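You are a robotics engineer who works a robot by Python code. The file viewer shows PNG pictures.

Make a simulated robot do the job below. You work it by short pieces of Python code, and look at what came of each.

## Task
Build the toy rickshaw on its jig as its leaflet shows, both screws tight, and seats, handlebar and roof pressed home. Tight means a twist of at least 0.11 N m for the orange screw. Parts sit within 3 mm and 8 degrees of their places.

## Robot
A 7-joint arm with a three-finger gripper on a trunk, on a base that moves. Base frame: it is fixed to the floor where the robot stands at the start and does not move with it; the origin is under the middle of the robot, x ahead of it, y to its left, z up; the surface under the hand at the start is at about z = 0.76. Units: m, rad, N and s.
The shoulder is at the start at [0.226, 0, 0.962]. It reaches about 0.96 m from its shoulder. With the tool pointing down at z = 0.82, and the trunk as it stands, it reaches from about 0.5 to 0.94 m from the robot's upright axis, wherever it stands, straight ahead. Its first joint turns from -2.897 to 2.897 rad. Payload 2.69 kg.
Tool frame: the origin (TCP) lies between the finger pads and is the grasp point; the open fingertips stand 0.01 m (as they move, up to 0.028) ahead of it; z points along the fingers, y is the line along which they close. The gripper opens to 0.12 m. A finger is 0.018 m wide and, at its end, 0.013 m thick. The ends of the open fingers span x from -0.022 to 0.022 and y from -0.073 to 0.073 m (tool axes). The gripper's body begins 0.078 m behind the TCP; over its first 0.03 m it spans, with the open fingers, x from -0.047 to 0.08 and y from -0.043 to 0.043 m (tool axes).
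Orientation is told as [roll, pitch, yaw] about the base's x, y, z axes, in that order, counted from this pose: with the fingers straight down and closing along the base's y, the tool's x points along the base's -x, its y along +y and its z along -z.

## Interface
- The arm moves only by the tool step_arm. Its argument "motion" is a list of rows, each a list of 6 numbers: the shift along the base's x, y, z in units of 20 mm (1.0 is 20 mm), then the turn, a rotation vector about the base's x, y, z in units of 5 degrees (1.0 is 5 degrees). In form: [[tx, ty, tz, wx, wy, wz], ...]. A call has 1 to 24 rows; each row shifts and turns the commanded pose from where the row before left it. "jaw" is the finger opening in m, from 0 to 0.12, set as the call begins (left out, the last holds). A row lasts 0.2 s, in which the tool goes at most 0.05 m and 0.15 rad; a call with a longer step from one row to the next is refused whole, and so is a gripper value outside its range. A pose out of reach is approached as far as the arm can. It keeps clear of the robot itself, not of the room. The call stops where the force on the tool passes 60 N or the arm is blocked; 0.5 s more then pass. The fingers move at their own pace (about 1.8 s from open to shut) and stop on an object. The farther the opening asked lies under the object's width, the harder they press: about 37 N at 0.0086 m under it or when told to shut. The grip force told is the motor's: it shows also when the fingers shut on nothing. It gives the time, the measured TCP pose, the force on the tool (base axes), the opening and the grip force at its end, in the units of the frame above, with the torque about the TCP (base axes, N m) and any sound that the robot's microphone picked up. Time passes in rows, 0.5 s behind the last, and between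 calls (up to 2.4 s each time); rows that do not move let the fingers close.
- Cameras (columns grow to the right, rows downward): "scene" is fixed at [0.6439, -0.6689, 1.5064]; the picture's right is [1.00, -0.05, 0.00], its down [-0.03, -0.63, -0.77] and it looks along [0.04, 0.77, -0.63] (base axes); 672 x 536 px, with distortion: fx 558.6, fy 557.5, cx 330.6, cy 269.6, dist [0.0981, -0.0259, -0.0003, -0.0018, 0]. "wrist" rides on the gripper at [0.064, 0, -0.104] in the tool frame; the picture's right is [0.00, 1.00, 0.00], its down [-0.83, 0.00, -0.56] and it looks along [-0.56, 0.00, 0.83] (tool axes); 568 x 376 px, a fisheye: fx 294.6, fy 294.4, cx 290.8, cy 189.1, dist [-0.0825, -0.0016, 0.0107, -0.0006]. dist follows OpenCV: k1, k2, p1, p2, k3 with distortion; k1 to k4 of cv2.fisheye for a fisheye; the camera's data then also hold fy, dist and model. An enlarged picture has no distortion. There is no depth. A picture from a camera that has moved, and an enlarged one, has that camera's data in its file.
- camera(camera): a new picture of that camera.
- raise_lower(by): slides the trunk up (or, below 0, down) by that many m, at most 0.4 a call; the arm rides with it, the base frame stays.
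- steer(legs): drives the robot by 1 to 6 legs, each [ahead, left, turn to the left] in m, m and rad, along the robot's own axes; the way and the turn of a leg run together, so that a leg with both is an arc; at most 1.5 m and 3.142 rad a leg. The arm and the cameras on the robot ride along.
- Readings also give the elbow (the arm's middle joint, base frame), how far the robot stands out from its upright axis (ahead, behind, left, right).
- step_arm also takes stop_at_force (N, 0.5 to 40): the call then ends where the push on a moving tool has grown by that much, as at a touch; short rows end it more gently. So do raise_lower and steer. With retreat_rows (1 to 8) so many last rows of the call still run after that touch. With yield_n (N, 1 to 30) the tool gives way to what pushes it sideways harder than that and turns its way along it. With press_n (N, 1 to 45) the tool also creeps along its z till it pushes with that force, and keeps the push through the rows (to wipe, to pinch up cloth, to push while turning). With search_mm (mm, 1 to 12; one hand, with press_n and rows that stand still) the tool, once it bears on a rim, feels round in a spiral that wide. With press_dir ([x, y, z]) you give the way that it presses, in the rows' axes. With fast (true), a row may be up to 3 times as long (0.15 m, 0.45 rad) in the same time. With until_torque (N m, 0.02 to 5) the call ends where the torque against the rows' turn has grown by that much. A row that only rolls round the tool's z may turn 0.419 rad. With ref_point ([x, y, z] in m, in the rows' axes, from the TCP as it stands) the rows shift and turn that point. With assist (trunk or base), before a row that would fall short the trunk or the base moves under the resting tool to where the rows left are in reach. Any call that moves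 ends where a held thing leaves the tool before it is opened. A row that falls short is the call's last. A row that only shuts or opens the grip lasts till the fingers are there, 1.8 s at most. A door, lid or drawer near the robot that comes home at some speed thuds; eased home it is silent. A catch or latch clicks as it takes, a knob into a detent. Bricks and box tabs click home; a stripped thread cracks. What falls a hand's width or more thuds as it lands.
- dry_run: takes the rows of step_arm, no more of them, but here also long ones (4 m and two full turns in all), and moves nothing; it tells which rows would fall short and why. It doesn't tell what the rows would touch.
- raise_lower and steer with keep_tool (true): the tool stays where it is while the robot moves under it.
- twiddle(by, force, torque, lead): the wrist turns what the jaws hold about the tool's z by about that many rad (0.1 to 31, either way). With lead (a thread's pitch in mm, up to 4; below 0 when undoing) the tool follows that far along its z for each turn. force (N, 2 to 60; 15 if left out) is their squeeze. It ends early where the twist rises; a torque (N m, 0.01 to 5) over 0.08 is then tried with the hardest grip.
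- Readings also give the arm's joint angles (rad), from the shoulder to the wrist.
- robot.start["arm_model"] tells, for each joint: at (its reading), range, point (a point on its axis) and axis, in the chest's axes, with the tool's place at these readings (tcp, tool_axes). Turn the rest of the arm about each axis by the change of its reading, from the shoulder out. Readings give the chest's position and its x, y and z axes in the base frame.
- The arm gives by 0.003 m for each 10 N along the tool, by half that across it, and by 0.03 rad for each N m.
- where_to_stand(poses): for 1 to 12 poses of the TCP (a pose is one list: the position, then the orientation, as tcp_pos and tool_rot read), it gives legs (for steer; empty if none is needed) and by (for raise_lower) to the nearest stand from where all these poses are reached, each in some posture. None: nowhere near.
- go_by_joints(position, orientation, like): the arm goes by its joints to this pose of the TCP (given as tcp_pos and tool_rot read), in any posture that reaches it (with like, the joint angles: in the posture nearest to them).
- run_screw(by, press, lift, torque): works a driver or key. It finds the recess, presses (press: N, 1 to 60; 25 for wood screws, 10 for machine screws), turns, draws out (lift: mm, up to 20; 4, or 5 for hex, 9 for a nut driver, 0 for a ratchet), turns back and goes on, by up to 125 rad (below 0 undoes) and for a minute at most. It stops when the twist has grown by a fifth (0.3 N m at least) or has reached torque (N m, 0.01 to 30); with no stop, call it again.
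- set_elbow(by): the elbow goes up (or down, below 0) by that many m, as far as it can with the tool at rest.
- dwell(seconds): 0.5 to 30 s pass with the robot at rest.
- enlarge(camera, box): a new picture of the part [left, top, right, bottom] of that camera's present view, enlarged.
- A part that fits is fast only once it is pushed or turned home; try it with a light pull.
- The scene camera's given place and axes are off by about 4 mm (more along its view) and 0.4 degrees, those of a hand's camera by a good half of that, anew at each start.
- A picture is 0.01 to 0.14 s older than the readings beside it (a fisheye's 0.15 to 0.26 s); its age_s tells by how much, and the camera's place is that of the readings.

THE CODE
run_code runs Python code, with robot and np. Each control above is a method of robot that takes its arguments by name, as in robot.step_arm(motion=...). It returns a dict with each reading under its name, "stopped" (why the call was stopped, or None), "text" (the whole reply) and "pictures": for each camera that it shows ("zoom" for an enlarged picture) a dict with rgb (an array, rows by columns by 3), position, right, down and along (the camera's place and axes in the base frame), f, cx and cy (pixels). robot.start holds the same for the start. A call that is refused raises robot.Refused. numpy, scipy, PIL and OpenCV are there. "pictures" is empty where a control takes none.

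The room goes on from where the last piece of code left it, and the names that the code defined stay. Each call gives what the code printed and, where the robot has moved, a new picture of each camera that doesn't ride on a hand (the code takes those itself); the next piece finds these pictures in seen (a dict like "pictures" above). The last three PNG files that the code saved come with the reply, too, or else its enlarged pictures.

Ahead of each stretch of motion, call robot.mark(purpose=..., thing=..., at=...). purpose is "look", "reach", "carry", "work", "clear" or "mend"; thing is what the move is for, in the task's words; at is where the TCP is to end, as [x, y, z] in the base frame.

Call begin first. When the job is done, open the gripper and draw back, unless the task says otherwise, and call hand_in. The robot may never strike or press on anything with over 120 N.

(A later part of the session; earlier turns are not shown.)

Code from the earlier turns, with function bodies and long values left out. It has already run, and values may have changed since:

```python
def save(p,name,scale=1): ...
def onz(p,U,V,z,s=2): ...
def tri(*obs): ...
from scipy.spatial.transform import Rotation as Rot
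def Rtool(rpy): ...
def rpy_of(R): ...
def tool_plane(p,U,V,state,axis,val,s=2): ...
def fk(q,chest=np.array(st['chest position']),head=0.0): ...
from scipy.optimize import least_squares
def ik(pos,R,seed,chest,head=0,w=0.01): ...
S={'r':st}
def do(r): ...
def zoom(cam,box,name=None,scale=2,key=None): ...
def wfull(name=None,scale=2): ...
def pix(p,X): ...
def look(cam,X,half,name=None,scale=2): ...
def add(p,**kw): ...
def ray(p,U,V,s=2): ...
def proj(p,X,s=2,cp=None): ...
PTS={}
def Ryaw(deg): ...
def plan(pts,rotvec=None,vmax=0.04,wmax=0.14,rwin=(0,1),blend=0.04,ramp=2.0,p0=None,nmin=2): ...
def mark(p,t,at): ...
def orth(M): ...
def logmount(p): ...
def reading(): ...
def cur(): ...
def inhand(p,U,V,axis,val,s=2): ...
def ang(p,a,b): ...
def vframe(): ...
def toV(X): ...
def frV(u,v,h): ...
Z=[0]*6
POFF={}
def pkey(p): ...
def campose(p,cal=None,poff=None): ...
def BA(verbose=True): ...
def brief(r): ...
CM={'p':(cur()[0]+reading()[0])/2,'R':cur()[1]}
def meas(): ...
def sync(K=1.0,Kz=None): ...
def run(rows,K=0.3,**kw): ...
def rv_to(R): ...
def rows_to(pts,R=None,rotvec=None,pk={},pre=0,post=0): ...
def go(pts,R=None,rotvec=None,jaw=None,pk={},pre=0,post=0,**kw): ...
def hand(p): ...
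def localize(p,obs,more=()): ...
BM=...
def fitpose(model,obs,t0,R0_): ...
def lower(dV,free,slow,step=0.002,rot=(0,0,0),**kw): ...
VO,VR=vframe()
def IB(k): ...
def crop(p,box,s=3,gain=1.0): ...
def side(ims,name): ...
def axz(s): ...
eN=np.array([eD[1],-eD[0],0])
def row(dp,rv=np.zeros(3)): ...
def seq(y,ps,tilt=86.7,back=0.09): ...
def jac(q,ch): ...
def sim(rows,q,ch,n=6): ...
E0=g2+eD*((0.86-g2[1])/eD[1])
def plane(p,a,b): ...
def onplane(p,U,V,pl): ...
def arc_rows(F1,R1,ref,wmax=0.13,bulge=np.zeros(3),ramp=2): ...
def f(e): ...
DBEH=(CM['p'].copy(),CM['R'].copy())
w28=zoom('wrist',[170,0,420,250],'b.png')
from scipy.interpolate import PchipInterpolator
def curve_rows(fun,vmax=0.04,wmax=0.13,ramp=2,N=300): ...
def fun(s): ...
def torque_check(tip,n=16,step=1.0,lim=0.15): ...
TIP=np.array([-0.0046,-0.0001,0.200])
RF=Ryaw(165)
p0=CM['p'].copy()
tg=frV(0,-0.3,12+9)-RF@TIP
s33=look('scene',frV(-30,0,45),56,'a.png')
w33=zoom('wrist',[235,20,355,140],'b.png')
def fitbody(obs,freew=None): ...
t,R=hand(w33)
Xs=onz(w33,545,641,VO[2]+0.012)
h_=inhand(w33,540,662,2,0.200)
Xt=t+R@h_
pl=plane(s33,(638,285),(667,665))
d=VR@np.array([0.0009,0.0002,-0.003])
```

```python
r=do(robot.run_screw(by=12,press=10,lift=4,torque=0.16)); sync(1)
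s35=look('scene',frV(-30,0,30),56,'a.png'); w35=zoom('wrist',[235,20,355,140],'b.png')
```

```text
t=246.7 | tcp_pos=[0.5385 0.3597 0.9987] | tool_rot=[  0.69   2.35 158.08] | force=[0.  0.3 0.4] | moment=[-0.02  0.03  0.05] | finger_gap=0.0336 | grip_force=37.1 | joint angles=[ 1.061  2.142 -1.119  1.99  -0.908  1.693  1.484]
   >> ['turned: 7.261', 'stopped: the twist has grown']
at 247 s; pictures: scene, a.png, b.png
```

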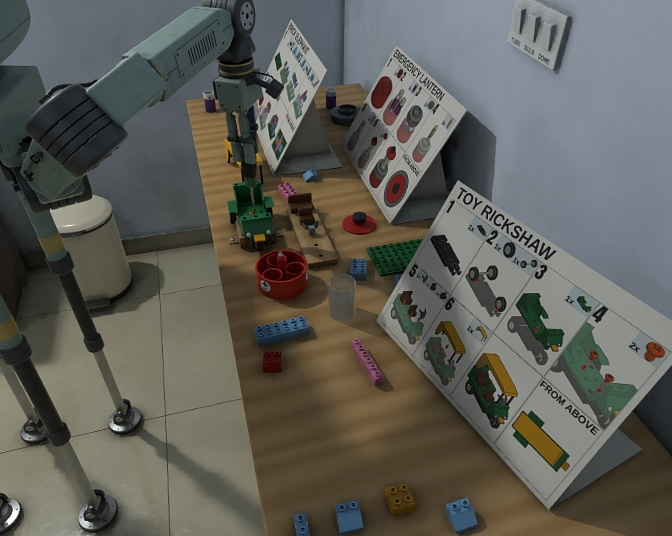

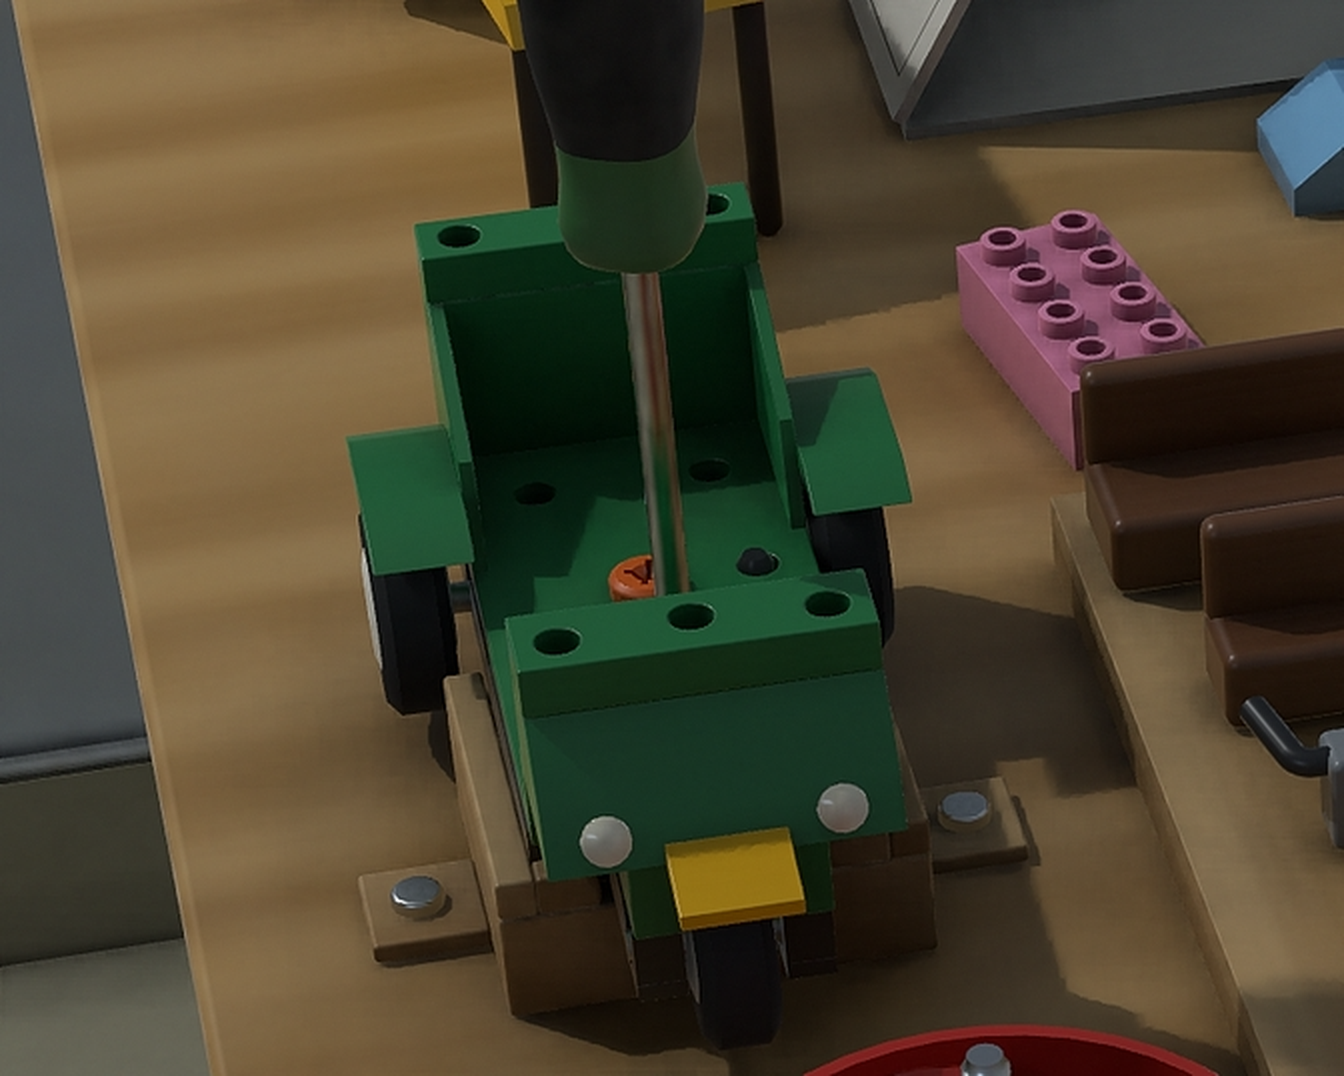

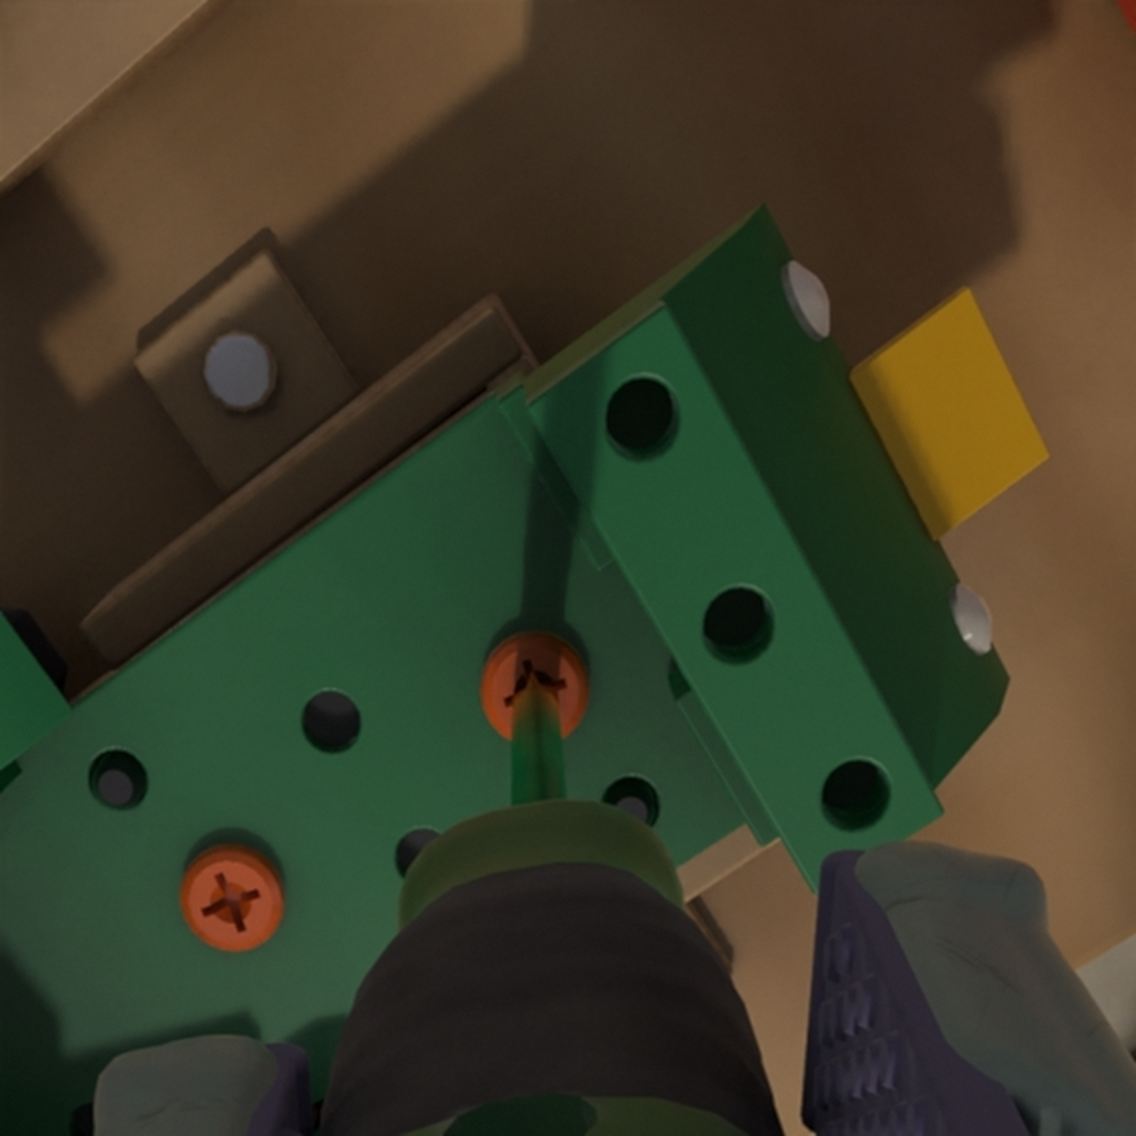

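```python
h_=inhand(w35,537,686,2,0.199); print(1000*h_)
r=torque_check(np.array([h_[0],h_[1],0.196]))
w36=zoom('wrist',[235,20,355,140],'b.png')
```

```text
[ -8.0345  -0.9683 199.    ]
t=250.7 | tcp_pos=[0.539  0.3599 0.9987] | tool_rot=[  0.8    2.29 151.89] | force=[-0.2  0.6 -0.8] | moment=[0.03 0.02 0.13] | finger_gap=0.0336 | grip_force=36.6 | joint angles=[ 1.068  2.171 -1.136  1.984 -0.888  1.676  1.573]
   >> ['stopped in row 12: the torque grew by the amount asked; the commanded pose is now the measured one']
axial torque -0.13026004712629005 rolled 6.16181034875315
at 251 s; pictures: scene, b.png
```

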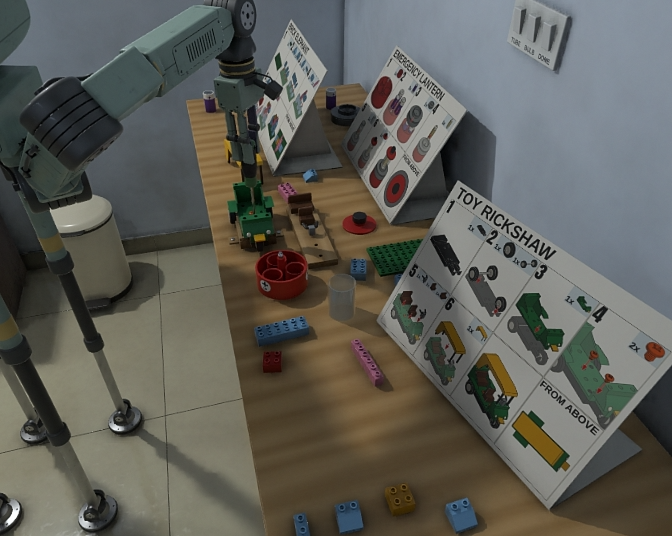

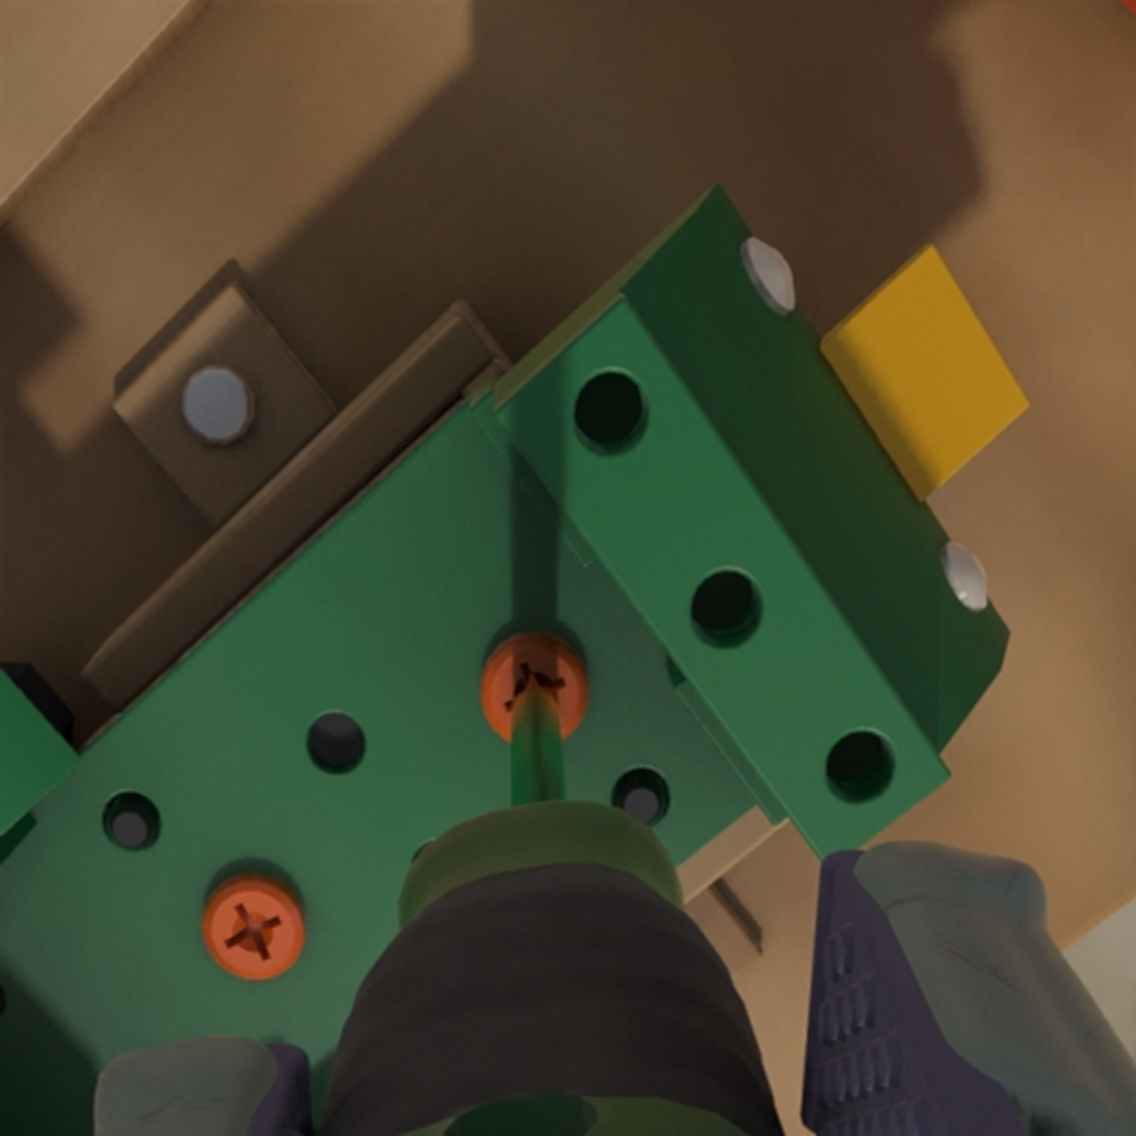

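```python
ms=[]
for i in range(4):
    r=robot.dwell(seconds=0.5); S['r']=r; ms.append(r['moment'])
print(np.array(ms),np.mean(ms,0))
side([crop(w35,(160,600,620,1000),3,1.6),crop(w36,(160,600,620,1000),3,1.6)],'a.png')
```

```text
[[-0.01 -0.01  0.12]
 [ 0.01 -0.03  0.15]
 [-0.01  0.03 -0.02]
 [-0.07 -0.04  0.01]] [-0.02   -0.0125  0.065 ]
at 253 s; pictures: scene, a.png
```

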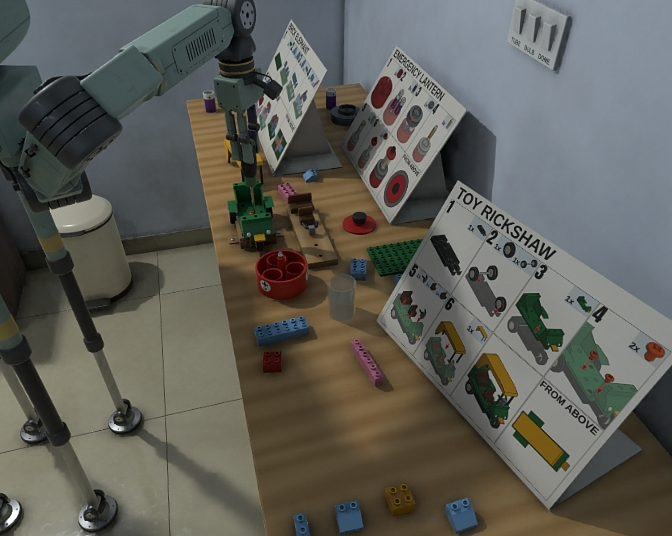

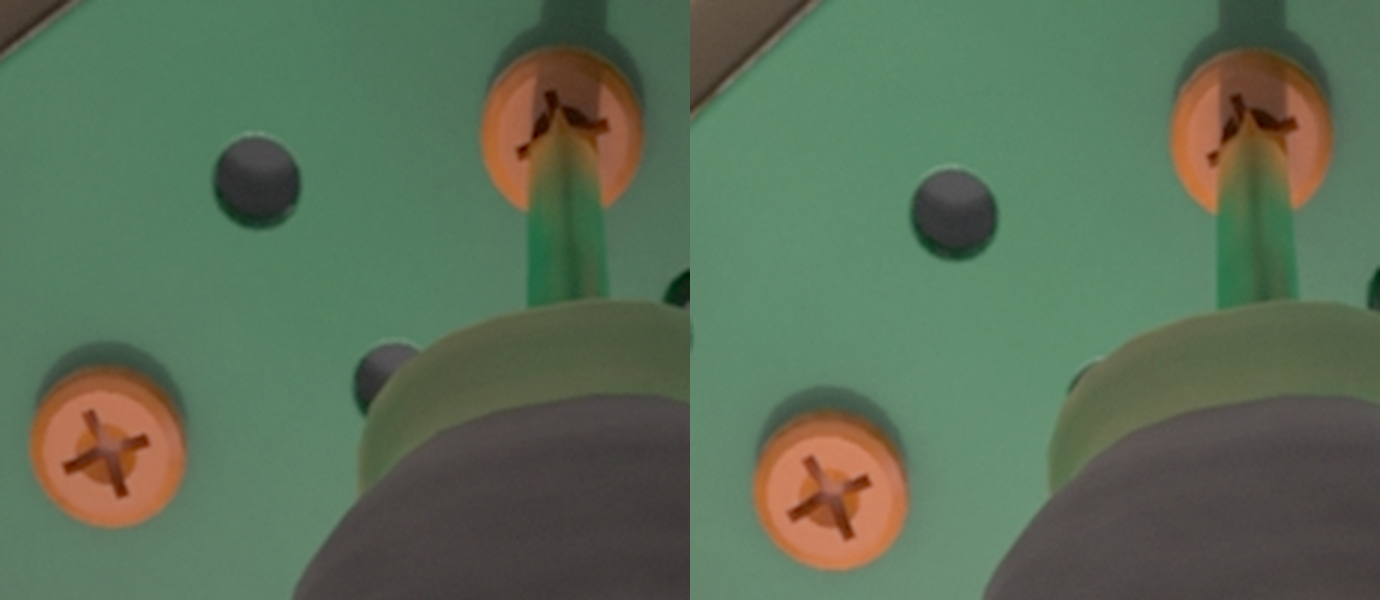

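```python
print(r['text'])
s37=look('scene',frV(-30,0,30),56,'a.png'); w37=zoom('wrist',[235,20,355,140],'b.png'); w37h=zoom('wrist',[170,0,420,250],'c.png')
```

```text
t: 252.7
tcp_pos: [0.5381, 0.3593, 0.9994]
tool_rot: [0.013, 0.04, 2.642]
force: [0.3, -0.4, 1.9]
mean force: [-0.03, 0.05, 2.21]
moment: [-0.07, -0.04, 0.01]
finger_gap: 0.0336
grip_force: 37.2
joint angles: [1.07, 2.175, -1.136, 1.983, -0.887, 1.676, 1.58]
elbow: [0.3445, 0.0617, 1.1798]
trunk travel left (down, up): [-0.54, 0.074]
robot x, y, heading: [-0.0509, 0.2974, 0.0]
stands out: [0.668, 0.306, 0.306, 0.309]
chest position: [0.0759, 0.3018, 0.9622]
chest axes: [[1.0, 0.0001, 0.0001], [-0.0001, 1.0, 0.0], [-0.0001, 0.0, 1.0]]
at 253 s; pictures: a.png, b.png, c.png
```

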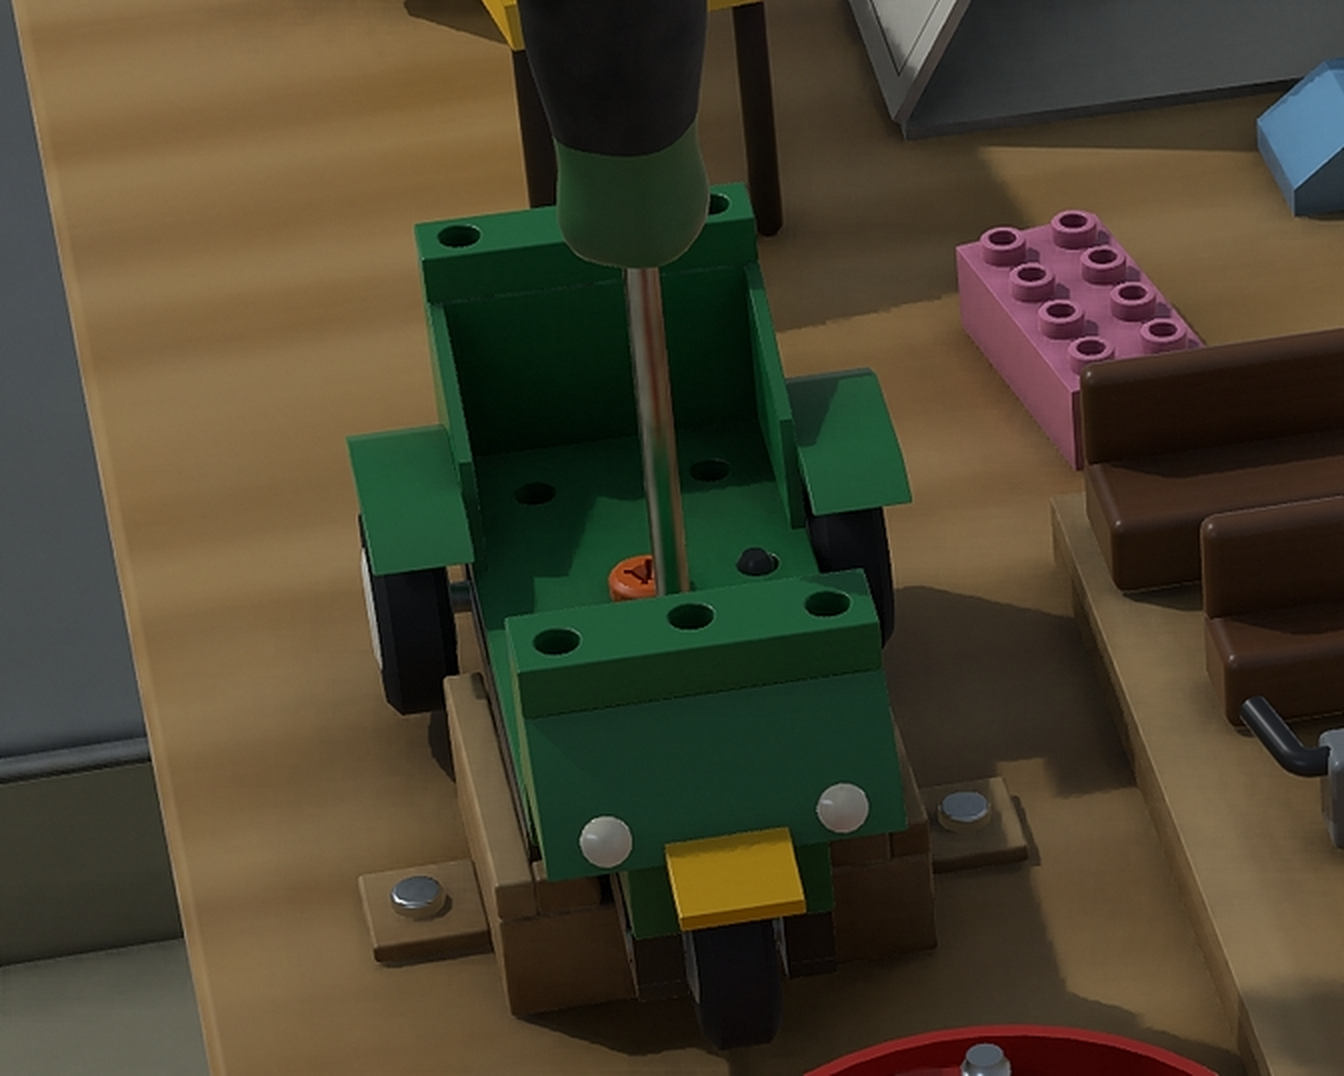

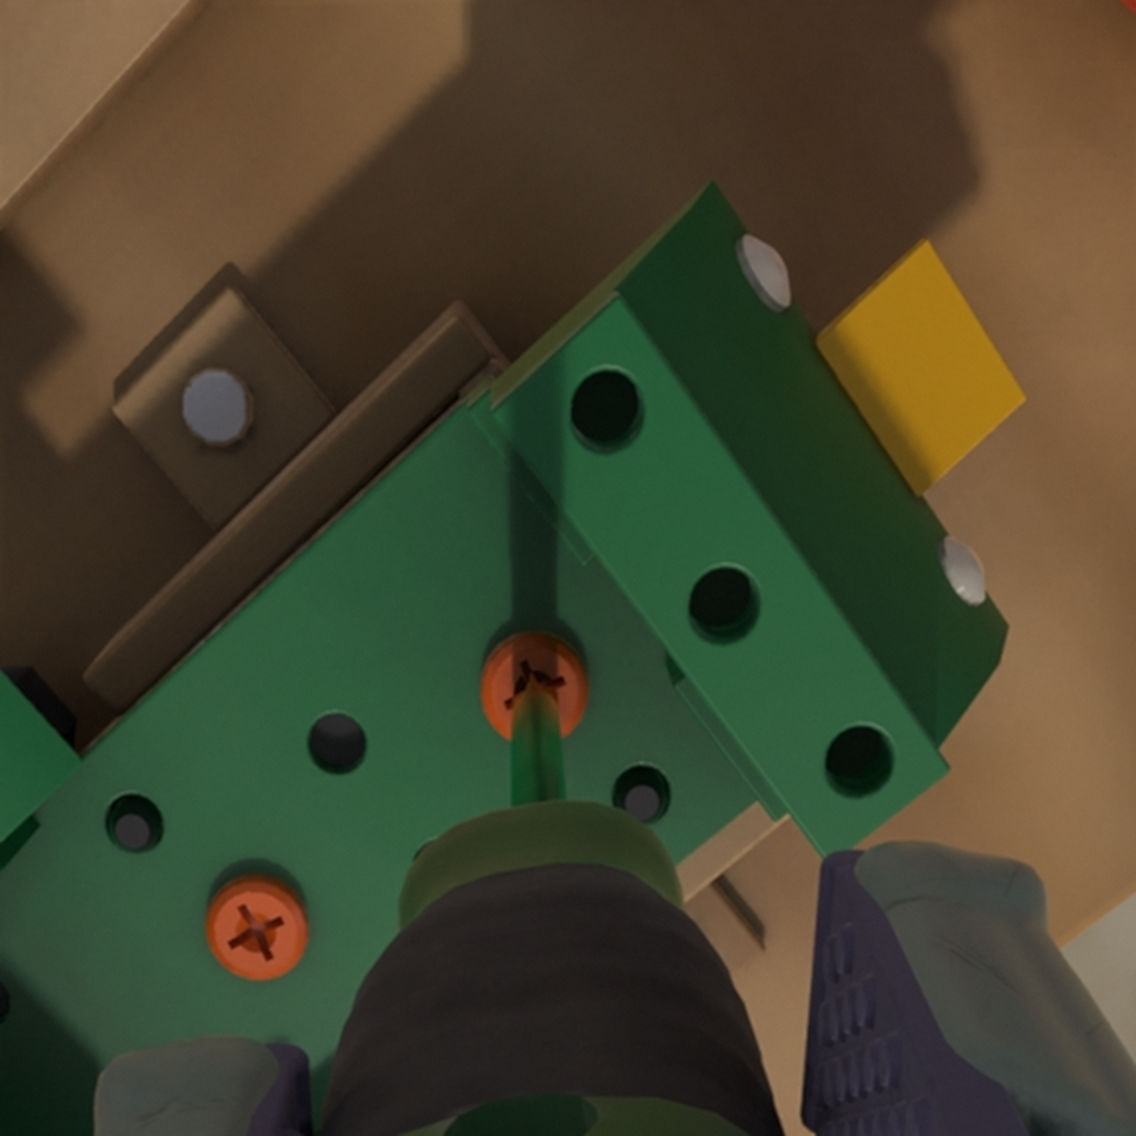

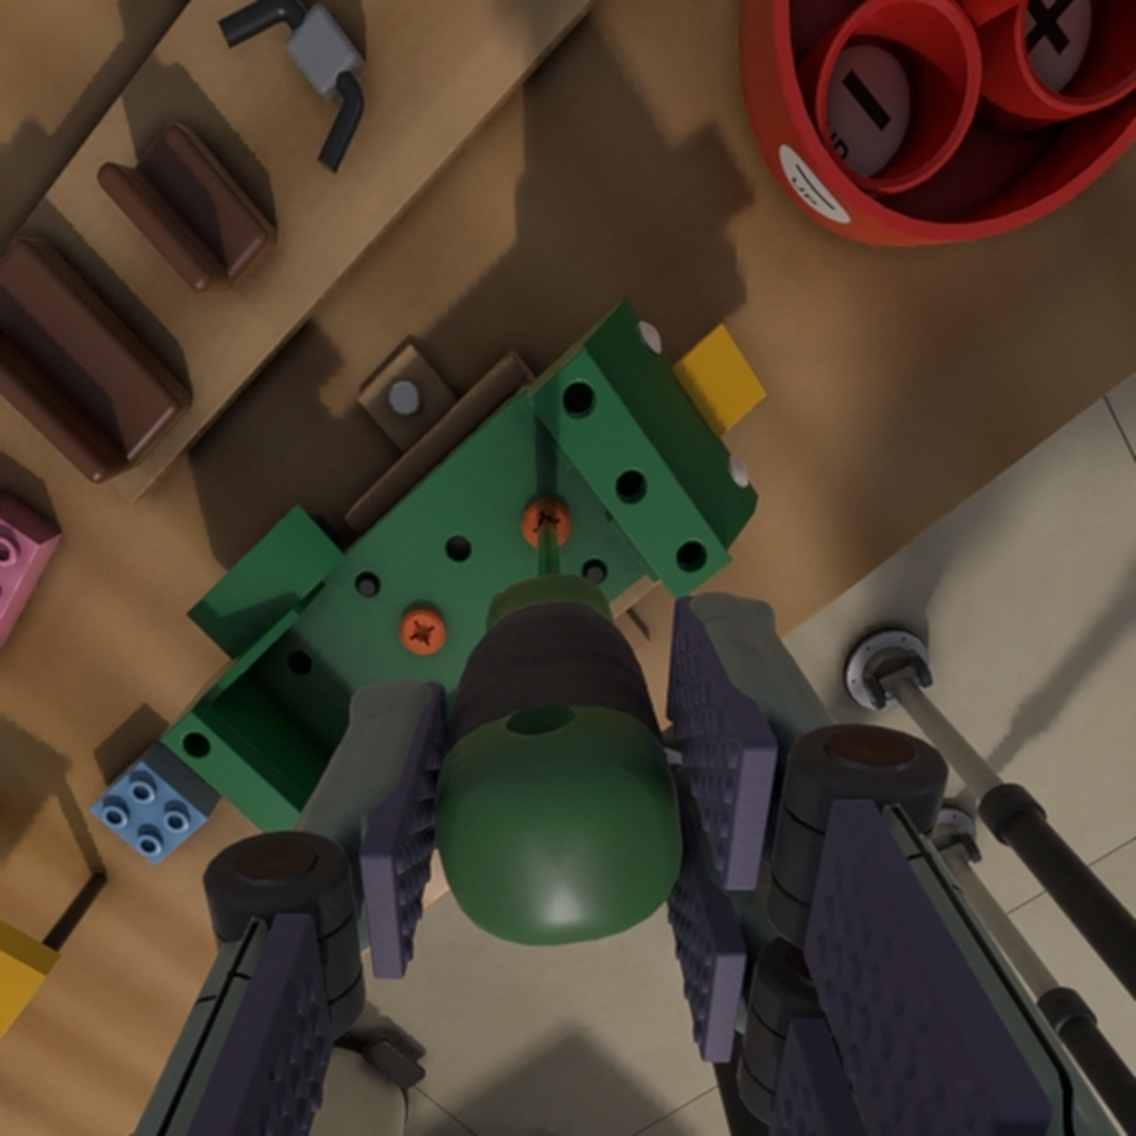

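```python
h0=inhand(w28,552,497,2,0.199); h1=inhand(w37,537,686,2,0.199); print(1000*h0,1000*h1)
piv=np.array([0,0,0.017]); a0=(h0-piv)/np.linalg.norm(h0-piv); a1=(h1-piv)/np.linalg.norm(h1-piv)
dR=Rot.from_rotvec(np.cross(a1,a0)).as_matrix(); print(np.degrees(np.cross(a1,a0)))
Rend=DBEH[1]@dR; pend=DBEH[0]+DBEH[1]@piv-Rend@piv
sync(1); pS,RS=CM['p'].copy(),CM['R'].copy()
dy=np.radians(-168.4+360-151.4); Rmid=Rot.from_rotvec([0,0,dy]).as_matrix()@RS; rvp=Rot.from_matrix(Rend@Rmid.T).as_rotvec()
sk=[0,0.07,0.15,0.45,0.7,0.9,1.0]
PP=PchipInterpolator(sk,np.array([pS,pS+[0,0,0.04],pS+[-0.004,0.02,0.072],[0.41,0.63,1.07],[0.32,0.80,0.975],pend+[0,0,0.05],pend+[0,0,0.009]]))
PA=PchipInterpolator(sk,[0,0,0,0.15,0.62,1,1]); PY=PchipInterpolator(sk,[0,0,0.08,1,1,1,1])
def fun(s): return PP(s),Rot.from_rotvec(rvp*PA(s)).as_matrix()@Rot.from_rotvec([0,0,dy*PY(s)]).as_matrix()@RS
rows,Q=curve_rows(fun,vmax=0.046,wmax=0.143)
for p_,R_ in Q: tp=p_+R_@h1; print(np.round(p_,3),'tip',np.round(tp,3),"X'",round(tp@eN,3))
tx=robot.dry_run(motion=rows[:24].tolist())['text']; print(len(rows),tx)
```

```text
[ -0.717   0.201 199.   ] [ -8.0345  -0.9683 199.    ]
[-0.3677  2.3014 -0.004 ]
[0.538 0.36  0.999] tip [0.537 0.358 0.8  ] X' 0.599
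[0.538 0.36  1.014] tip [0.537 0.358 0.815] X' 0.599
[0.538 0.36  1.044] tip [0.537 0.359 0.844] X' 0.599
[0.532 0.388 1.071] tip [0.531 0.387 0.872] X' 0.599
[0.514 0.429 1.071] tip [0.518 0.428 0.872] X' 0.595
[0.494 0.469 1.071] tip [0.504 0.469 0.872] X' 0.59
[0.474 0.508 1.071] tip [0.49  0.51  0.872] X' 0.585
[0.453 0.548 1.071] tip [0.477 0.551 0.873] X' 0.58
[0.433 0.587 1.07 ] tip [0.465 0.592 0.874] X' 0.577
[0.412 0.626 1.07 ] tip [0.455 0.634 0.876] X' 0.576
[0.391 0.665 1.065] tip [0.45  0.676 0.875] X' 0.58
[0.371 0.702 1.051] tip [0.452 0.718 0.87 ] X' 0.59
[0.352 0.735 1.033] tip [0.457 0.756 0.865] X' 0.603
[0.337 0.763 1.012] tip [0.464 0.788 0.861] X' 0.617
[0.325 0.787 0.99 ] tip [0.471 0.816 0.858] X' 0.63
[0.318 0.806 0.966] tip [0.48  0.839 0.855] X' 0.643
[0.313 0.82  0.939] tip [0.489 0.856 0.852] X' 0.655
[0.309 0.833 0.909] tip [0.495 0.871 0.848] X' 0.664
[0.305 0.844 0.874] tip [0.498 0.884 0.84 ] X' 0.669
[0.303 0.853 0.831] tip [0.498 0.893 0.818] X' 0.671
[0.303 0.853 0.802] tip [0.498 0.893 0.789] X' 0.671
[0.303 0.853 0.787] tip [0.498 0.893 0.774] X' 0.671
21 every row is in reach
at 253 s; pictures: scene
```

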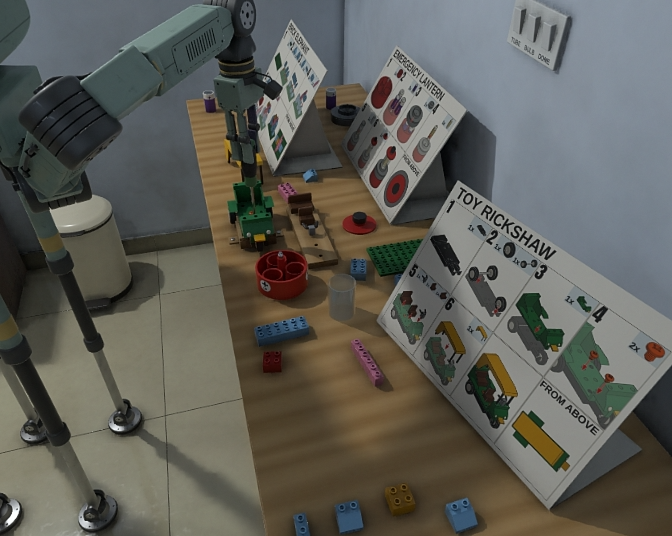

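```python
rows=np.r_[[rows[0]*0.25],[rows[0]*0.75],rows[1:],np.zeros((2,6))]
mark('carry','screwdriver',pend)
r=run(rows); print(meas()[0],pend,np.degrees(Rot.from_matrix(meas()[1]@Rend.T).as_rotvec()))
s38=look('scene',E0+0.03*eN+[0,0,0.02],56,'a.png'); w38=zoom('wrist',[170,0,420,250],'b.png'); s38j=look('scene',frV(-30,0,30),56,'c.png')
```

```text
t=257.6 | tcp_pos=[0.3044 0.8539 0.7855] | tool_rot=[   4.76   88.46 -163.75] | force=[-0.3  0.3 -0.2] | moment=[-0.01  0.08  0.01] | finger_gap=0.0336 | grip_force=37.0 | joint angles=[-1.278  1.916 -2.478  1.641 -2.039  2.009  2.595]
   >> ['mean force: [0.23, 0.58, -1.59]']
[0.3044 0.8543 0.7855] [0.303  0.8528 0.7779] [-0.4111  0.0681  0.1364]
at 258 s; pictures: scene, a.png, b.png, c.png
```

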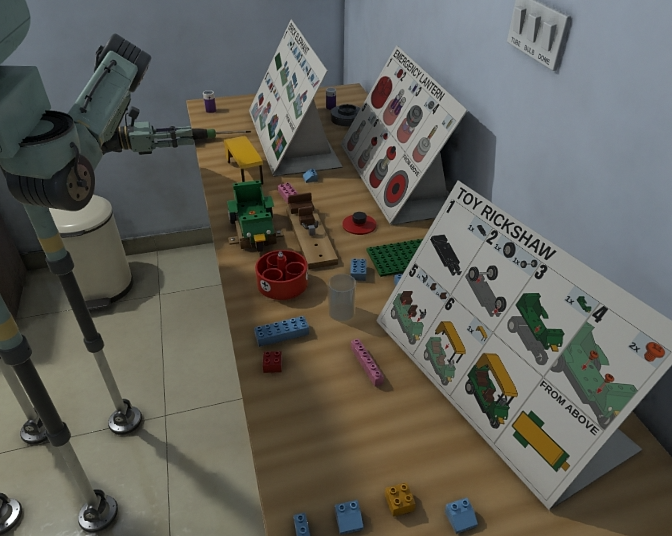

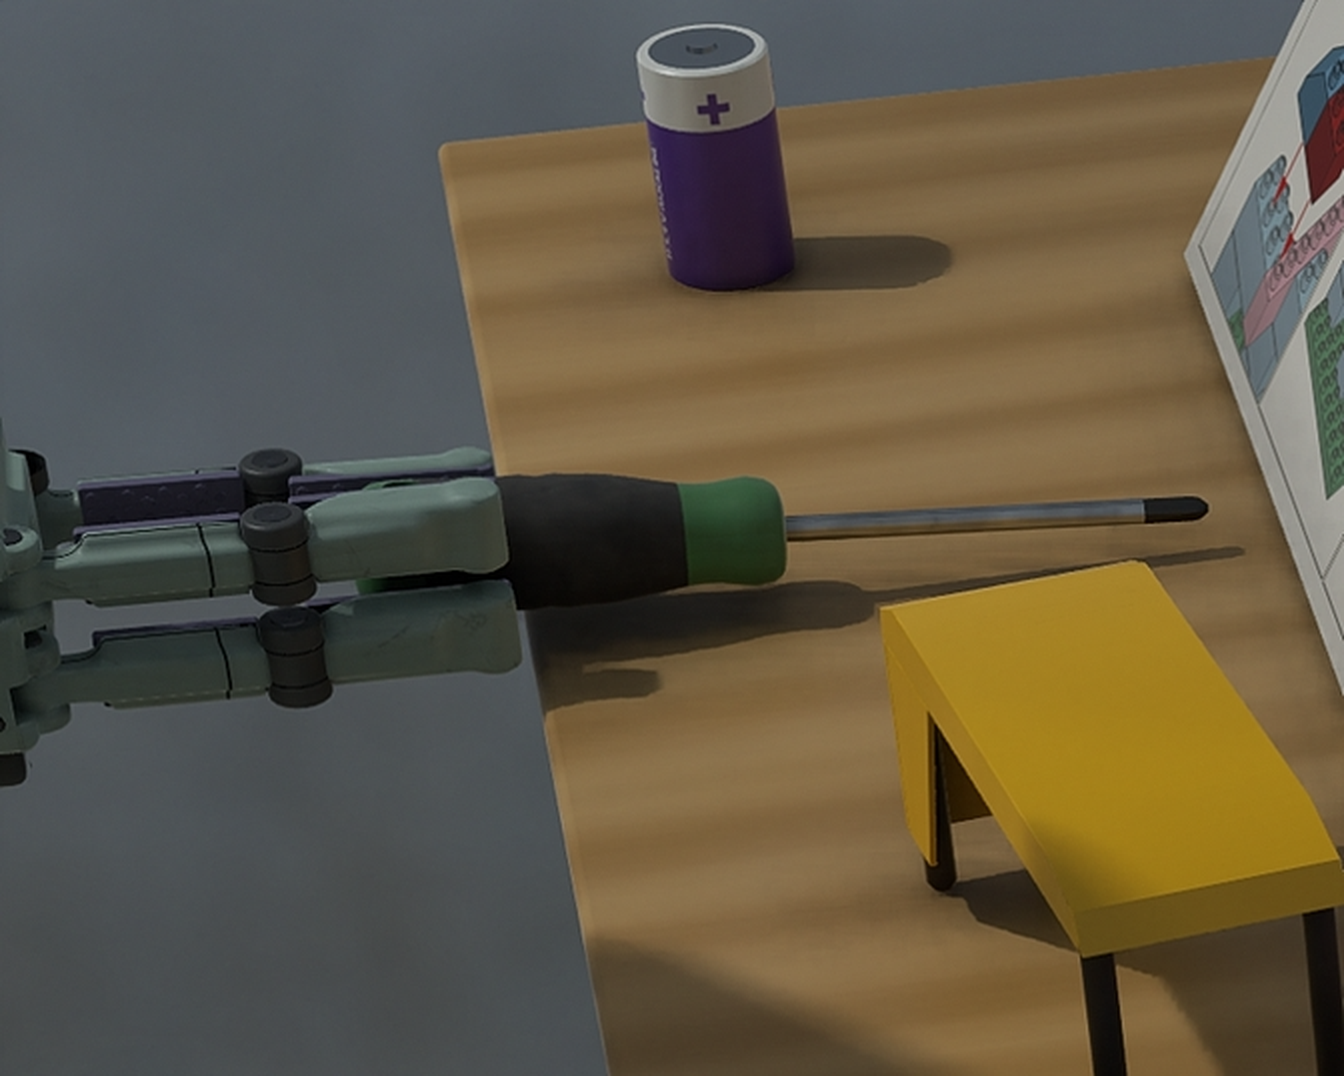

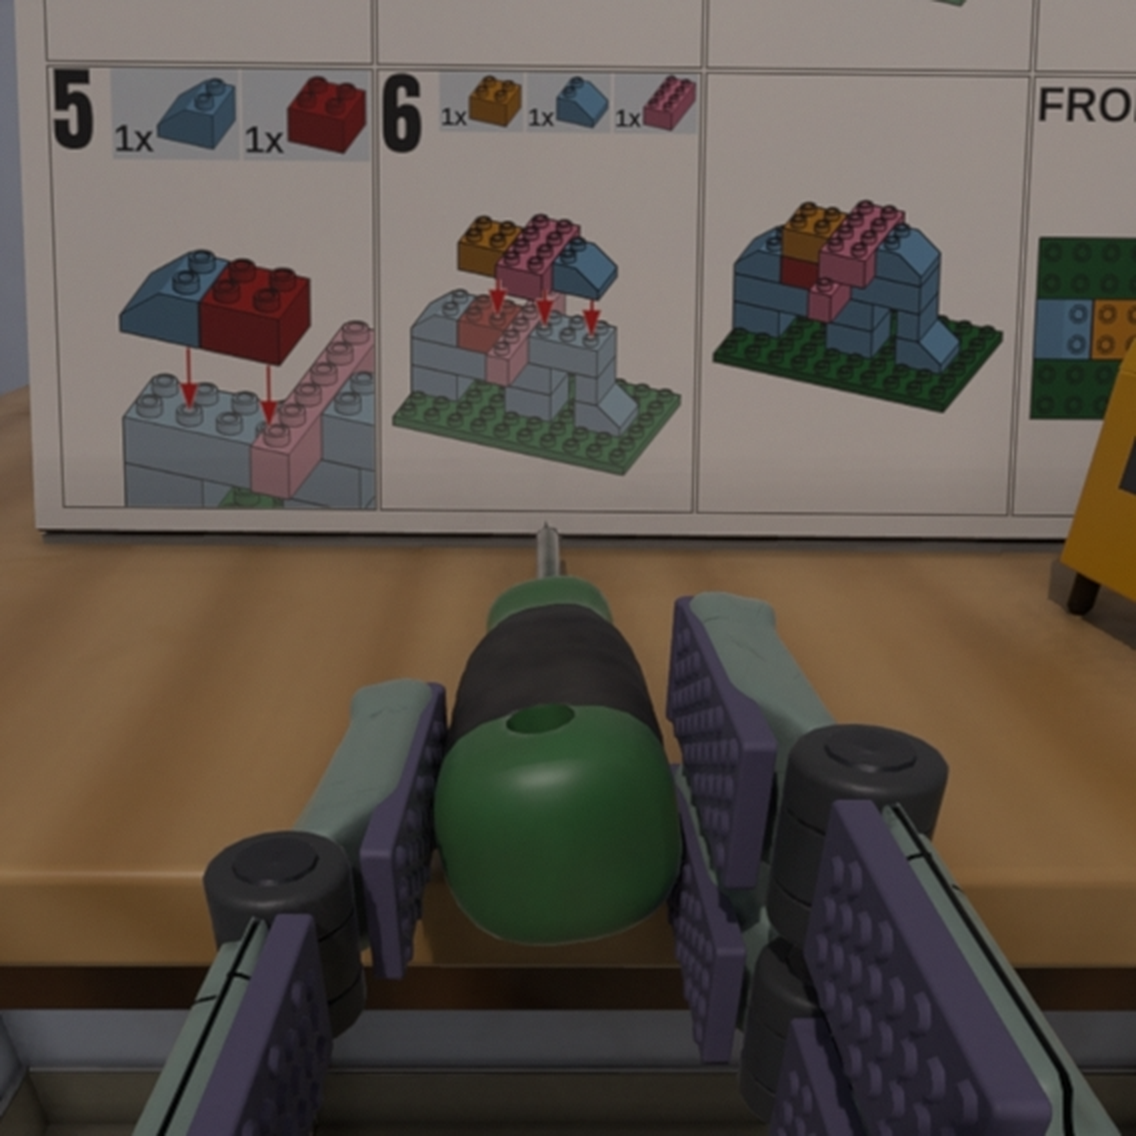

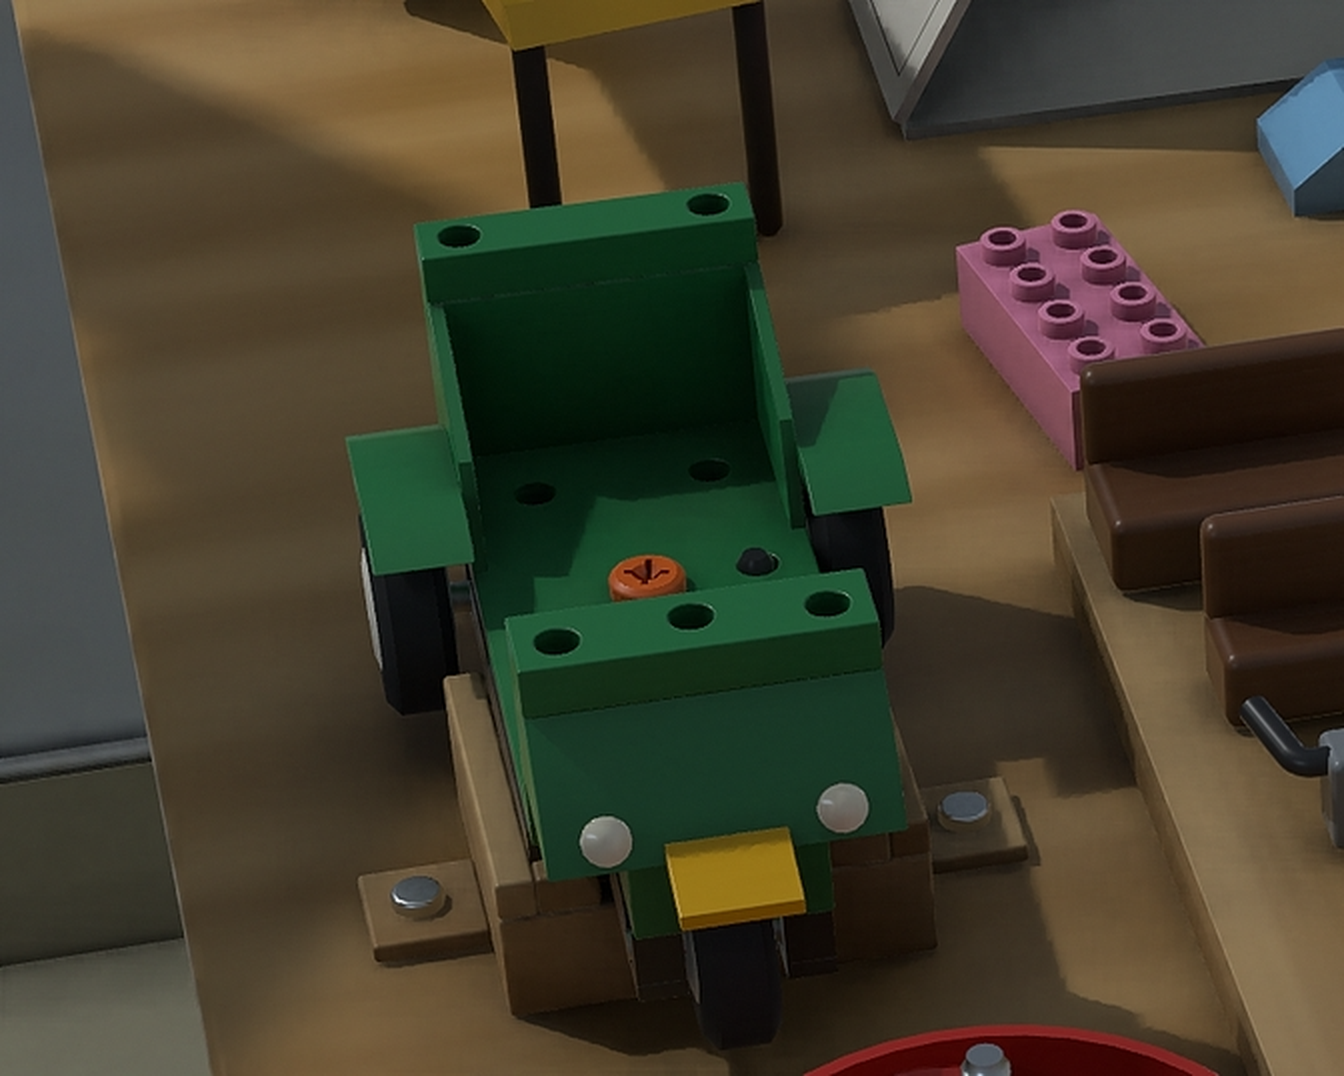

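```python
lower((0.5,-0.8),0.004,0.007,step=0.0015,stop_at_force=2.5)
print(meas()[0],pend)
if abs(meas()[0][2]-pend[2])<0.003:
    mark('clear','screwdriver',meas()[0])
    run([Z,Z],jaw=0.052)
s39=look('scene',E0+0.03*eN+[0,0,0.02],56,'a.png'); w39=zoom('wrist',[170,0,420,250],'b.png')
```

```text
t=259.1 | tcp_pos=[0.304  0.8514 0.7801] | tool_rot=[   7.1    88.64 -161.4 ] | force=[-0.2 -0.2  0.1] | moment=[0.01 0.01 0.01] | finger_gap=0.0336 | grip_force=36.2 | joint angles=[-1.281  1.901 -2.482  1.634 -2.044  2.012  2.604]
   >> ["stopped in row 5: the force on the tool changed by as much as was asked; the commanded pose now lies on the row's line, as far along as the tool got"]
[0.3042 0.8526 0.7793] [0.303  0.8528 0.7779]
t=260.3 | tcp_pos=[0.304  0.8514 0.7801] | tool_rot=[   7.22   88.58 -161.4 ] | force=[-0.9  0.   0. ] | moment=[-0.03 -0.01  0.  ] | finger_gap=0.0522 | grip_force=0.2 | joint angles=[-1.281  1.901 -2.482  1.634 -2.044  2.012  2.604]
   >> ['mean force: [0.09, 0.14, -0.15]']
at 260 s; pictures: scene, a.png, b.png
```

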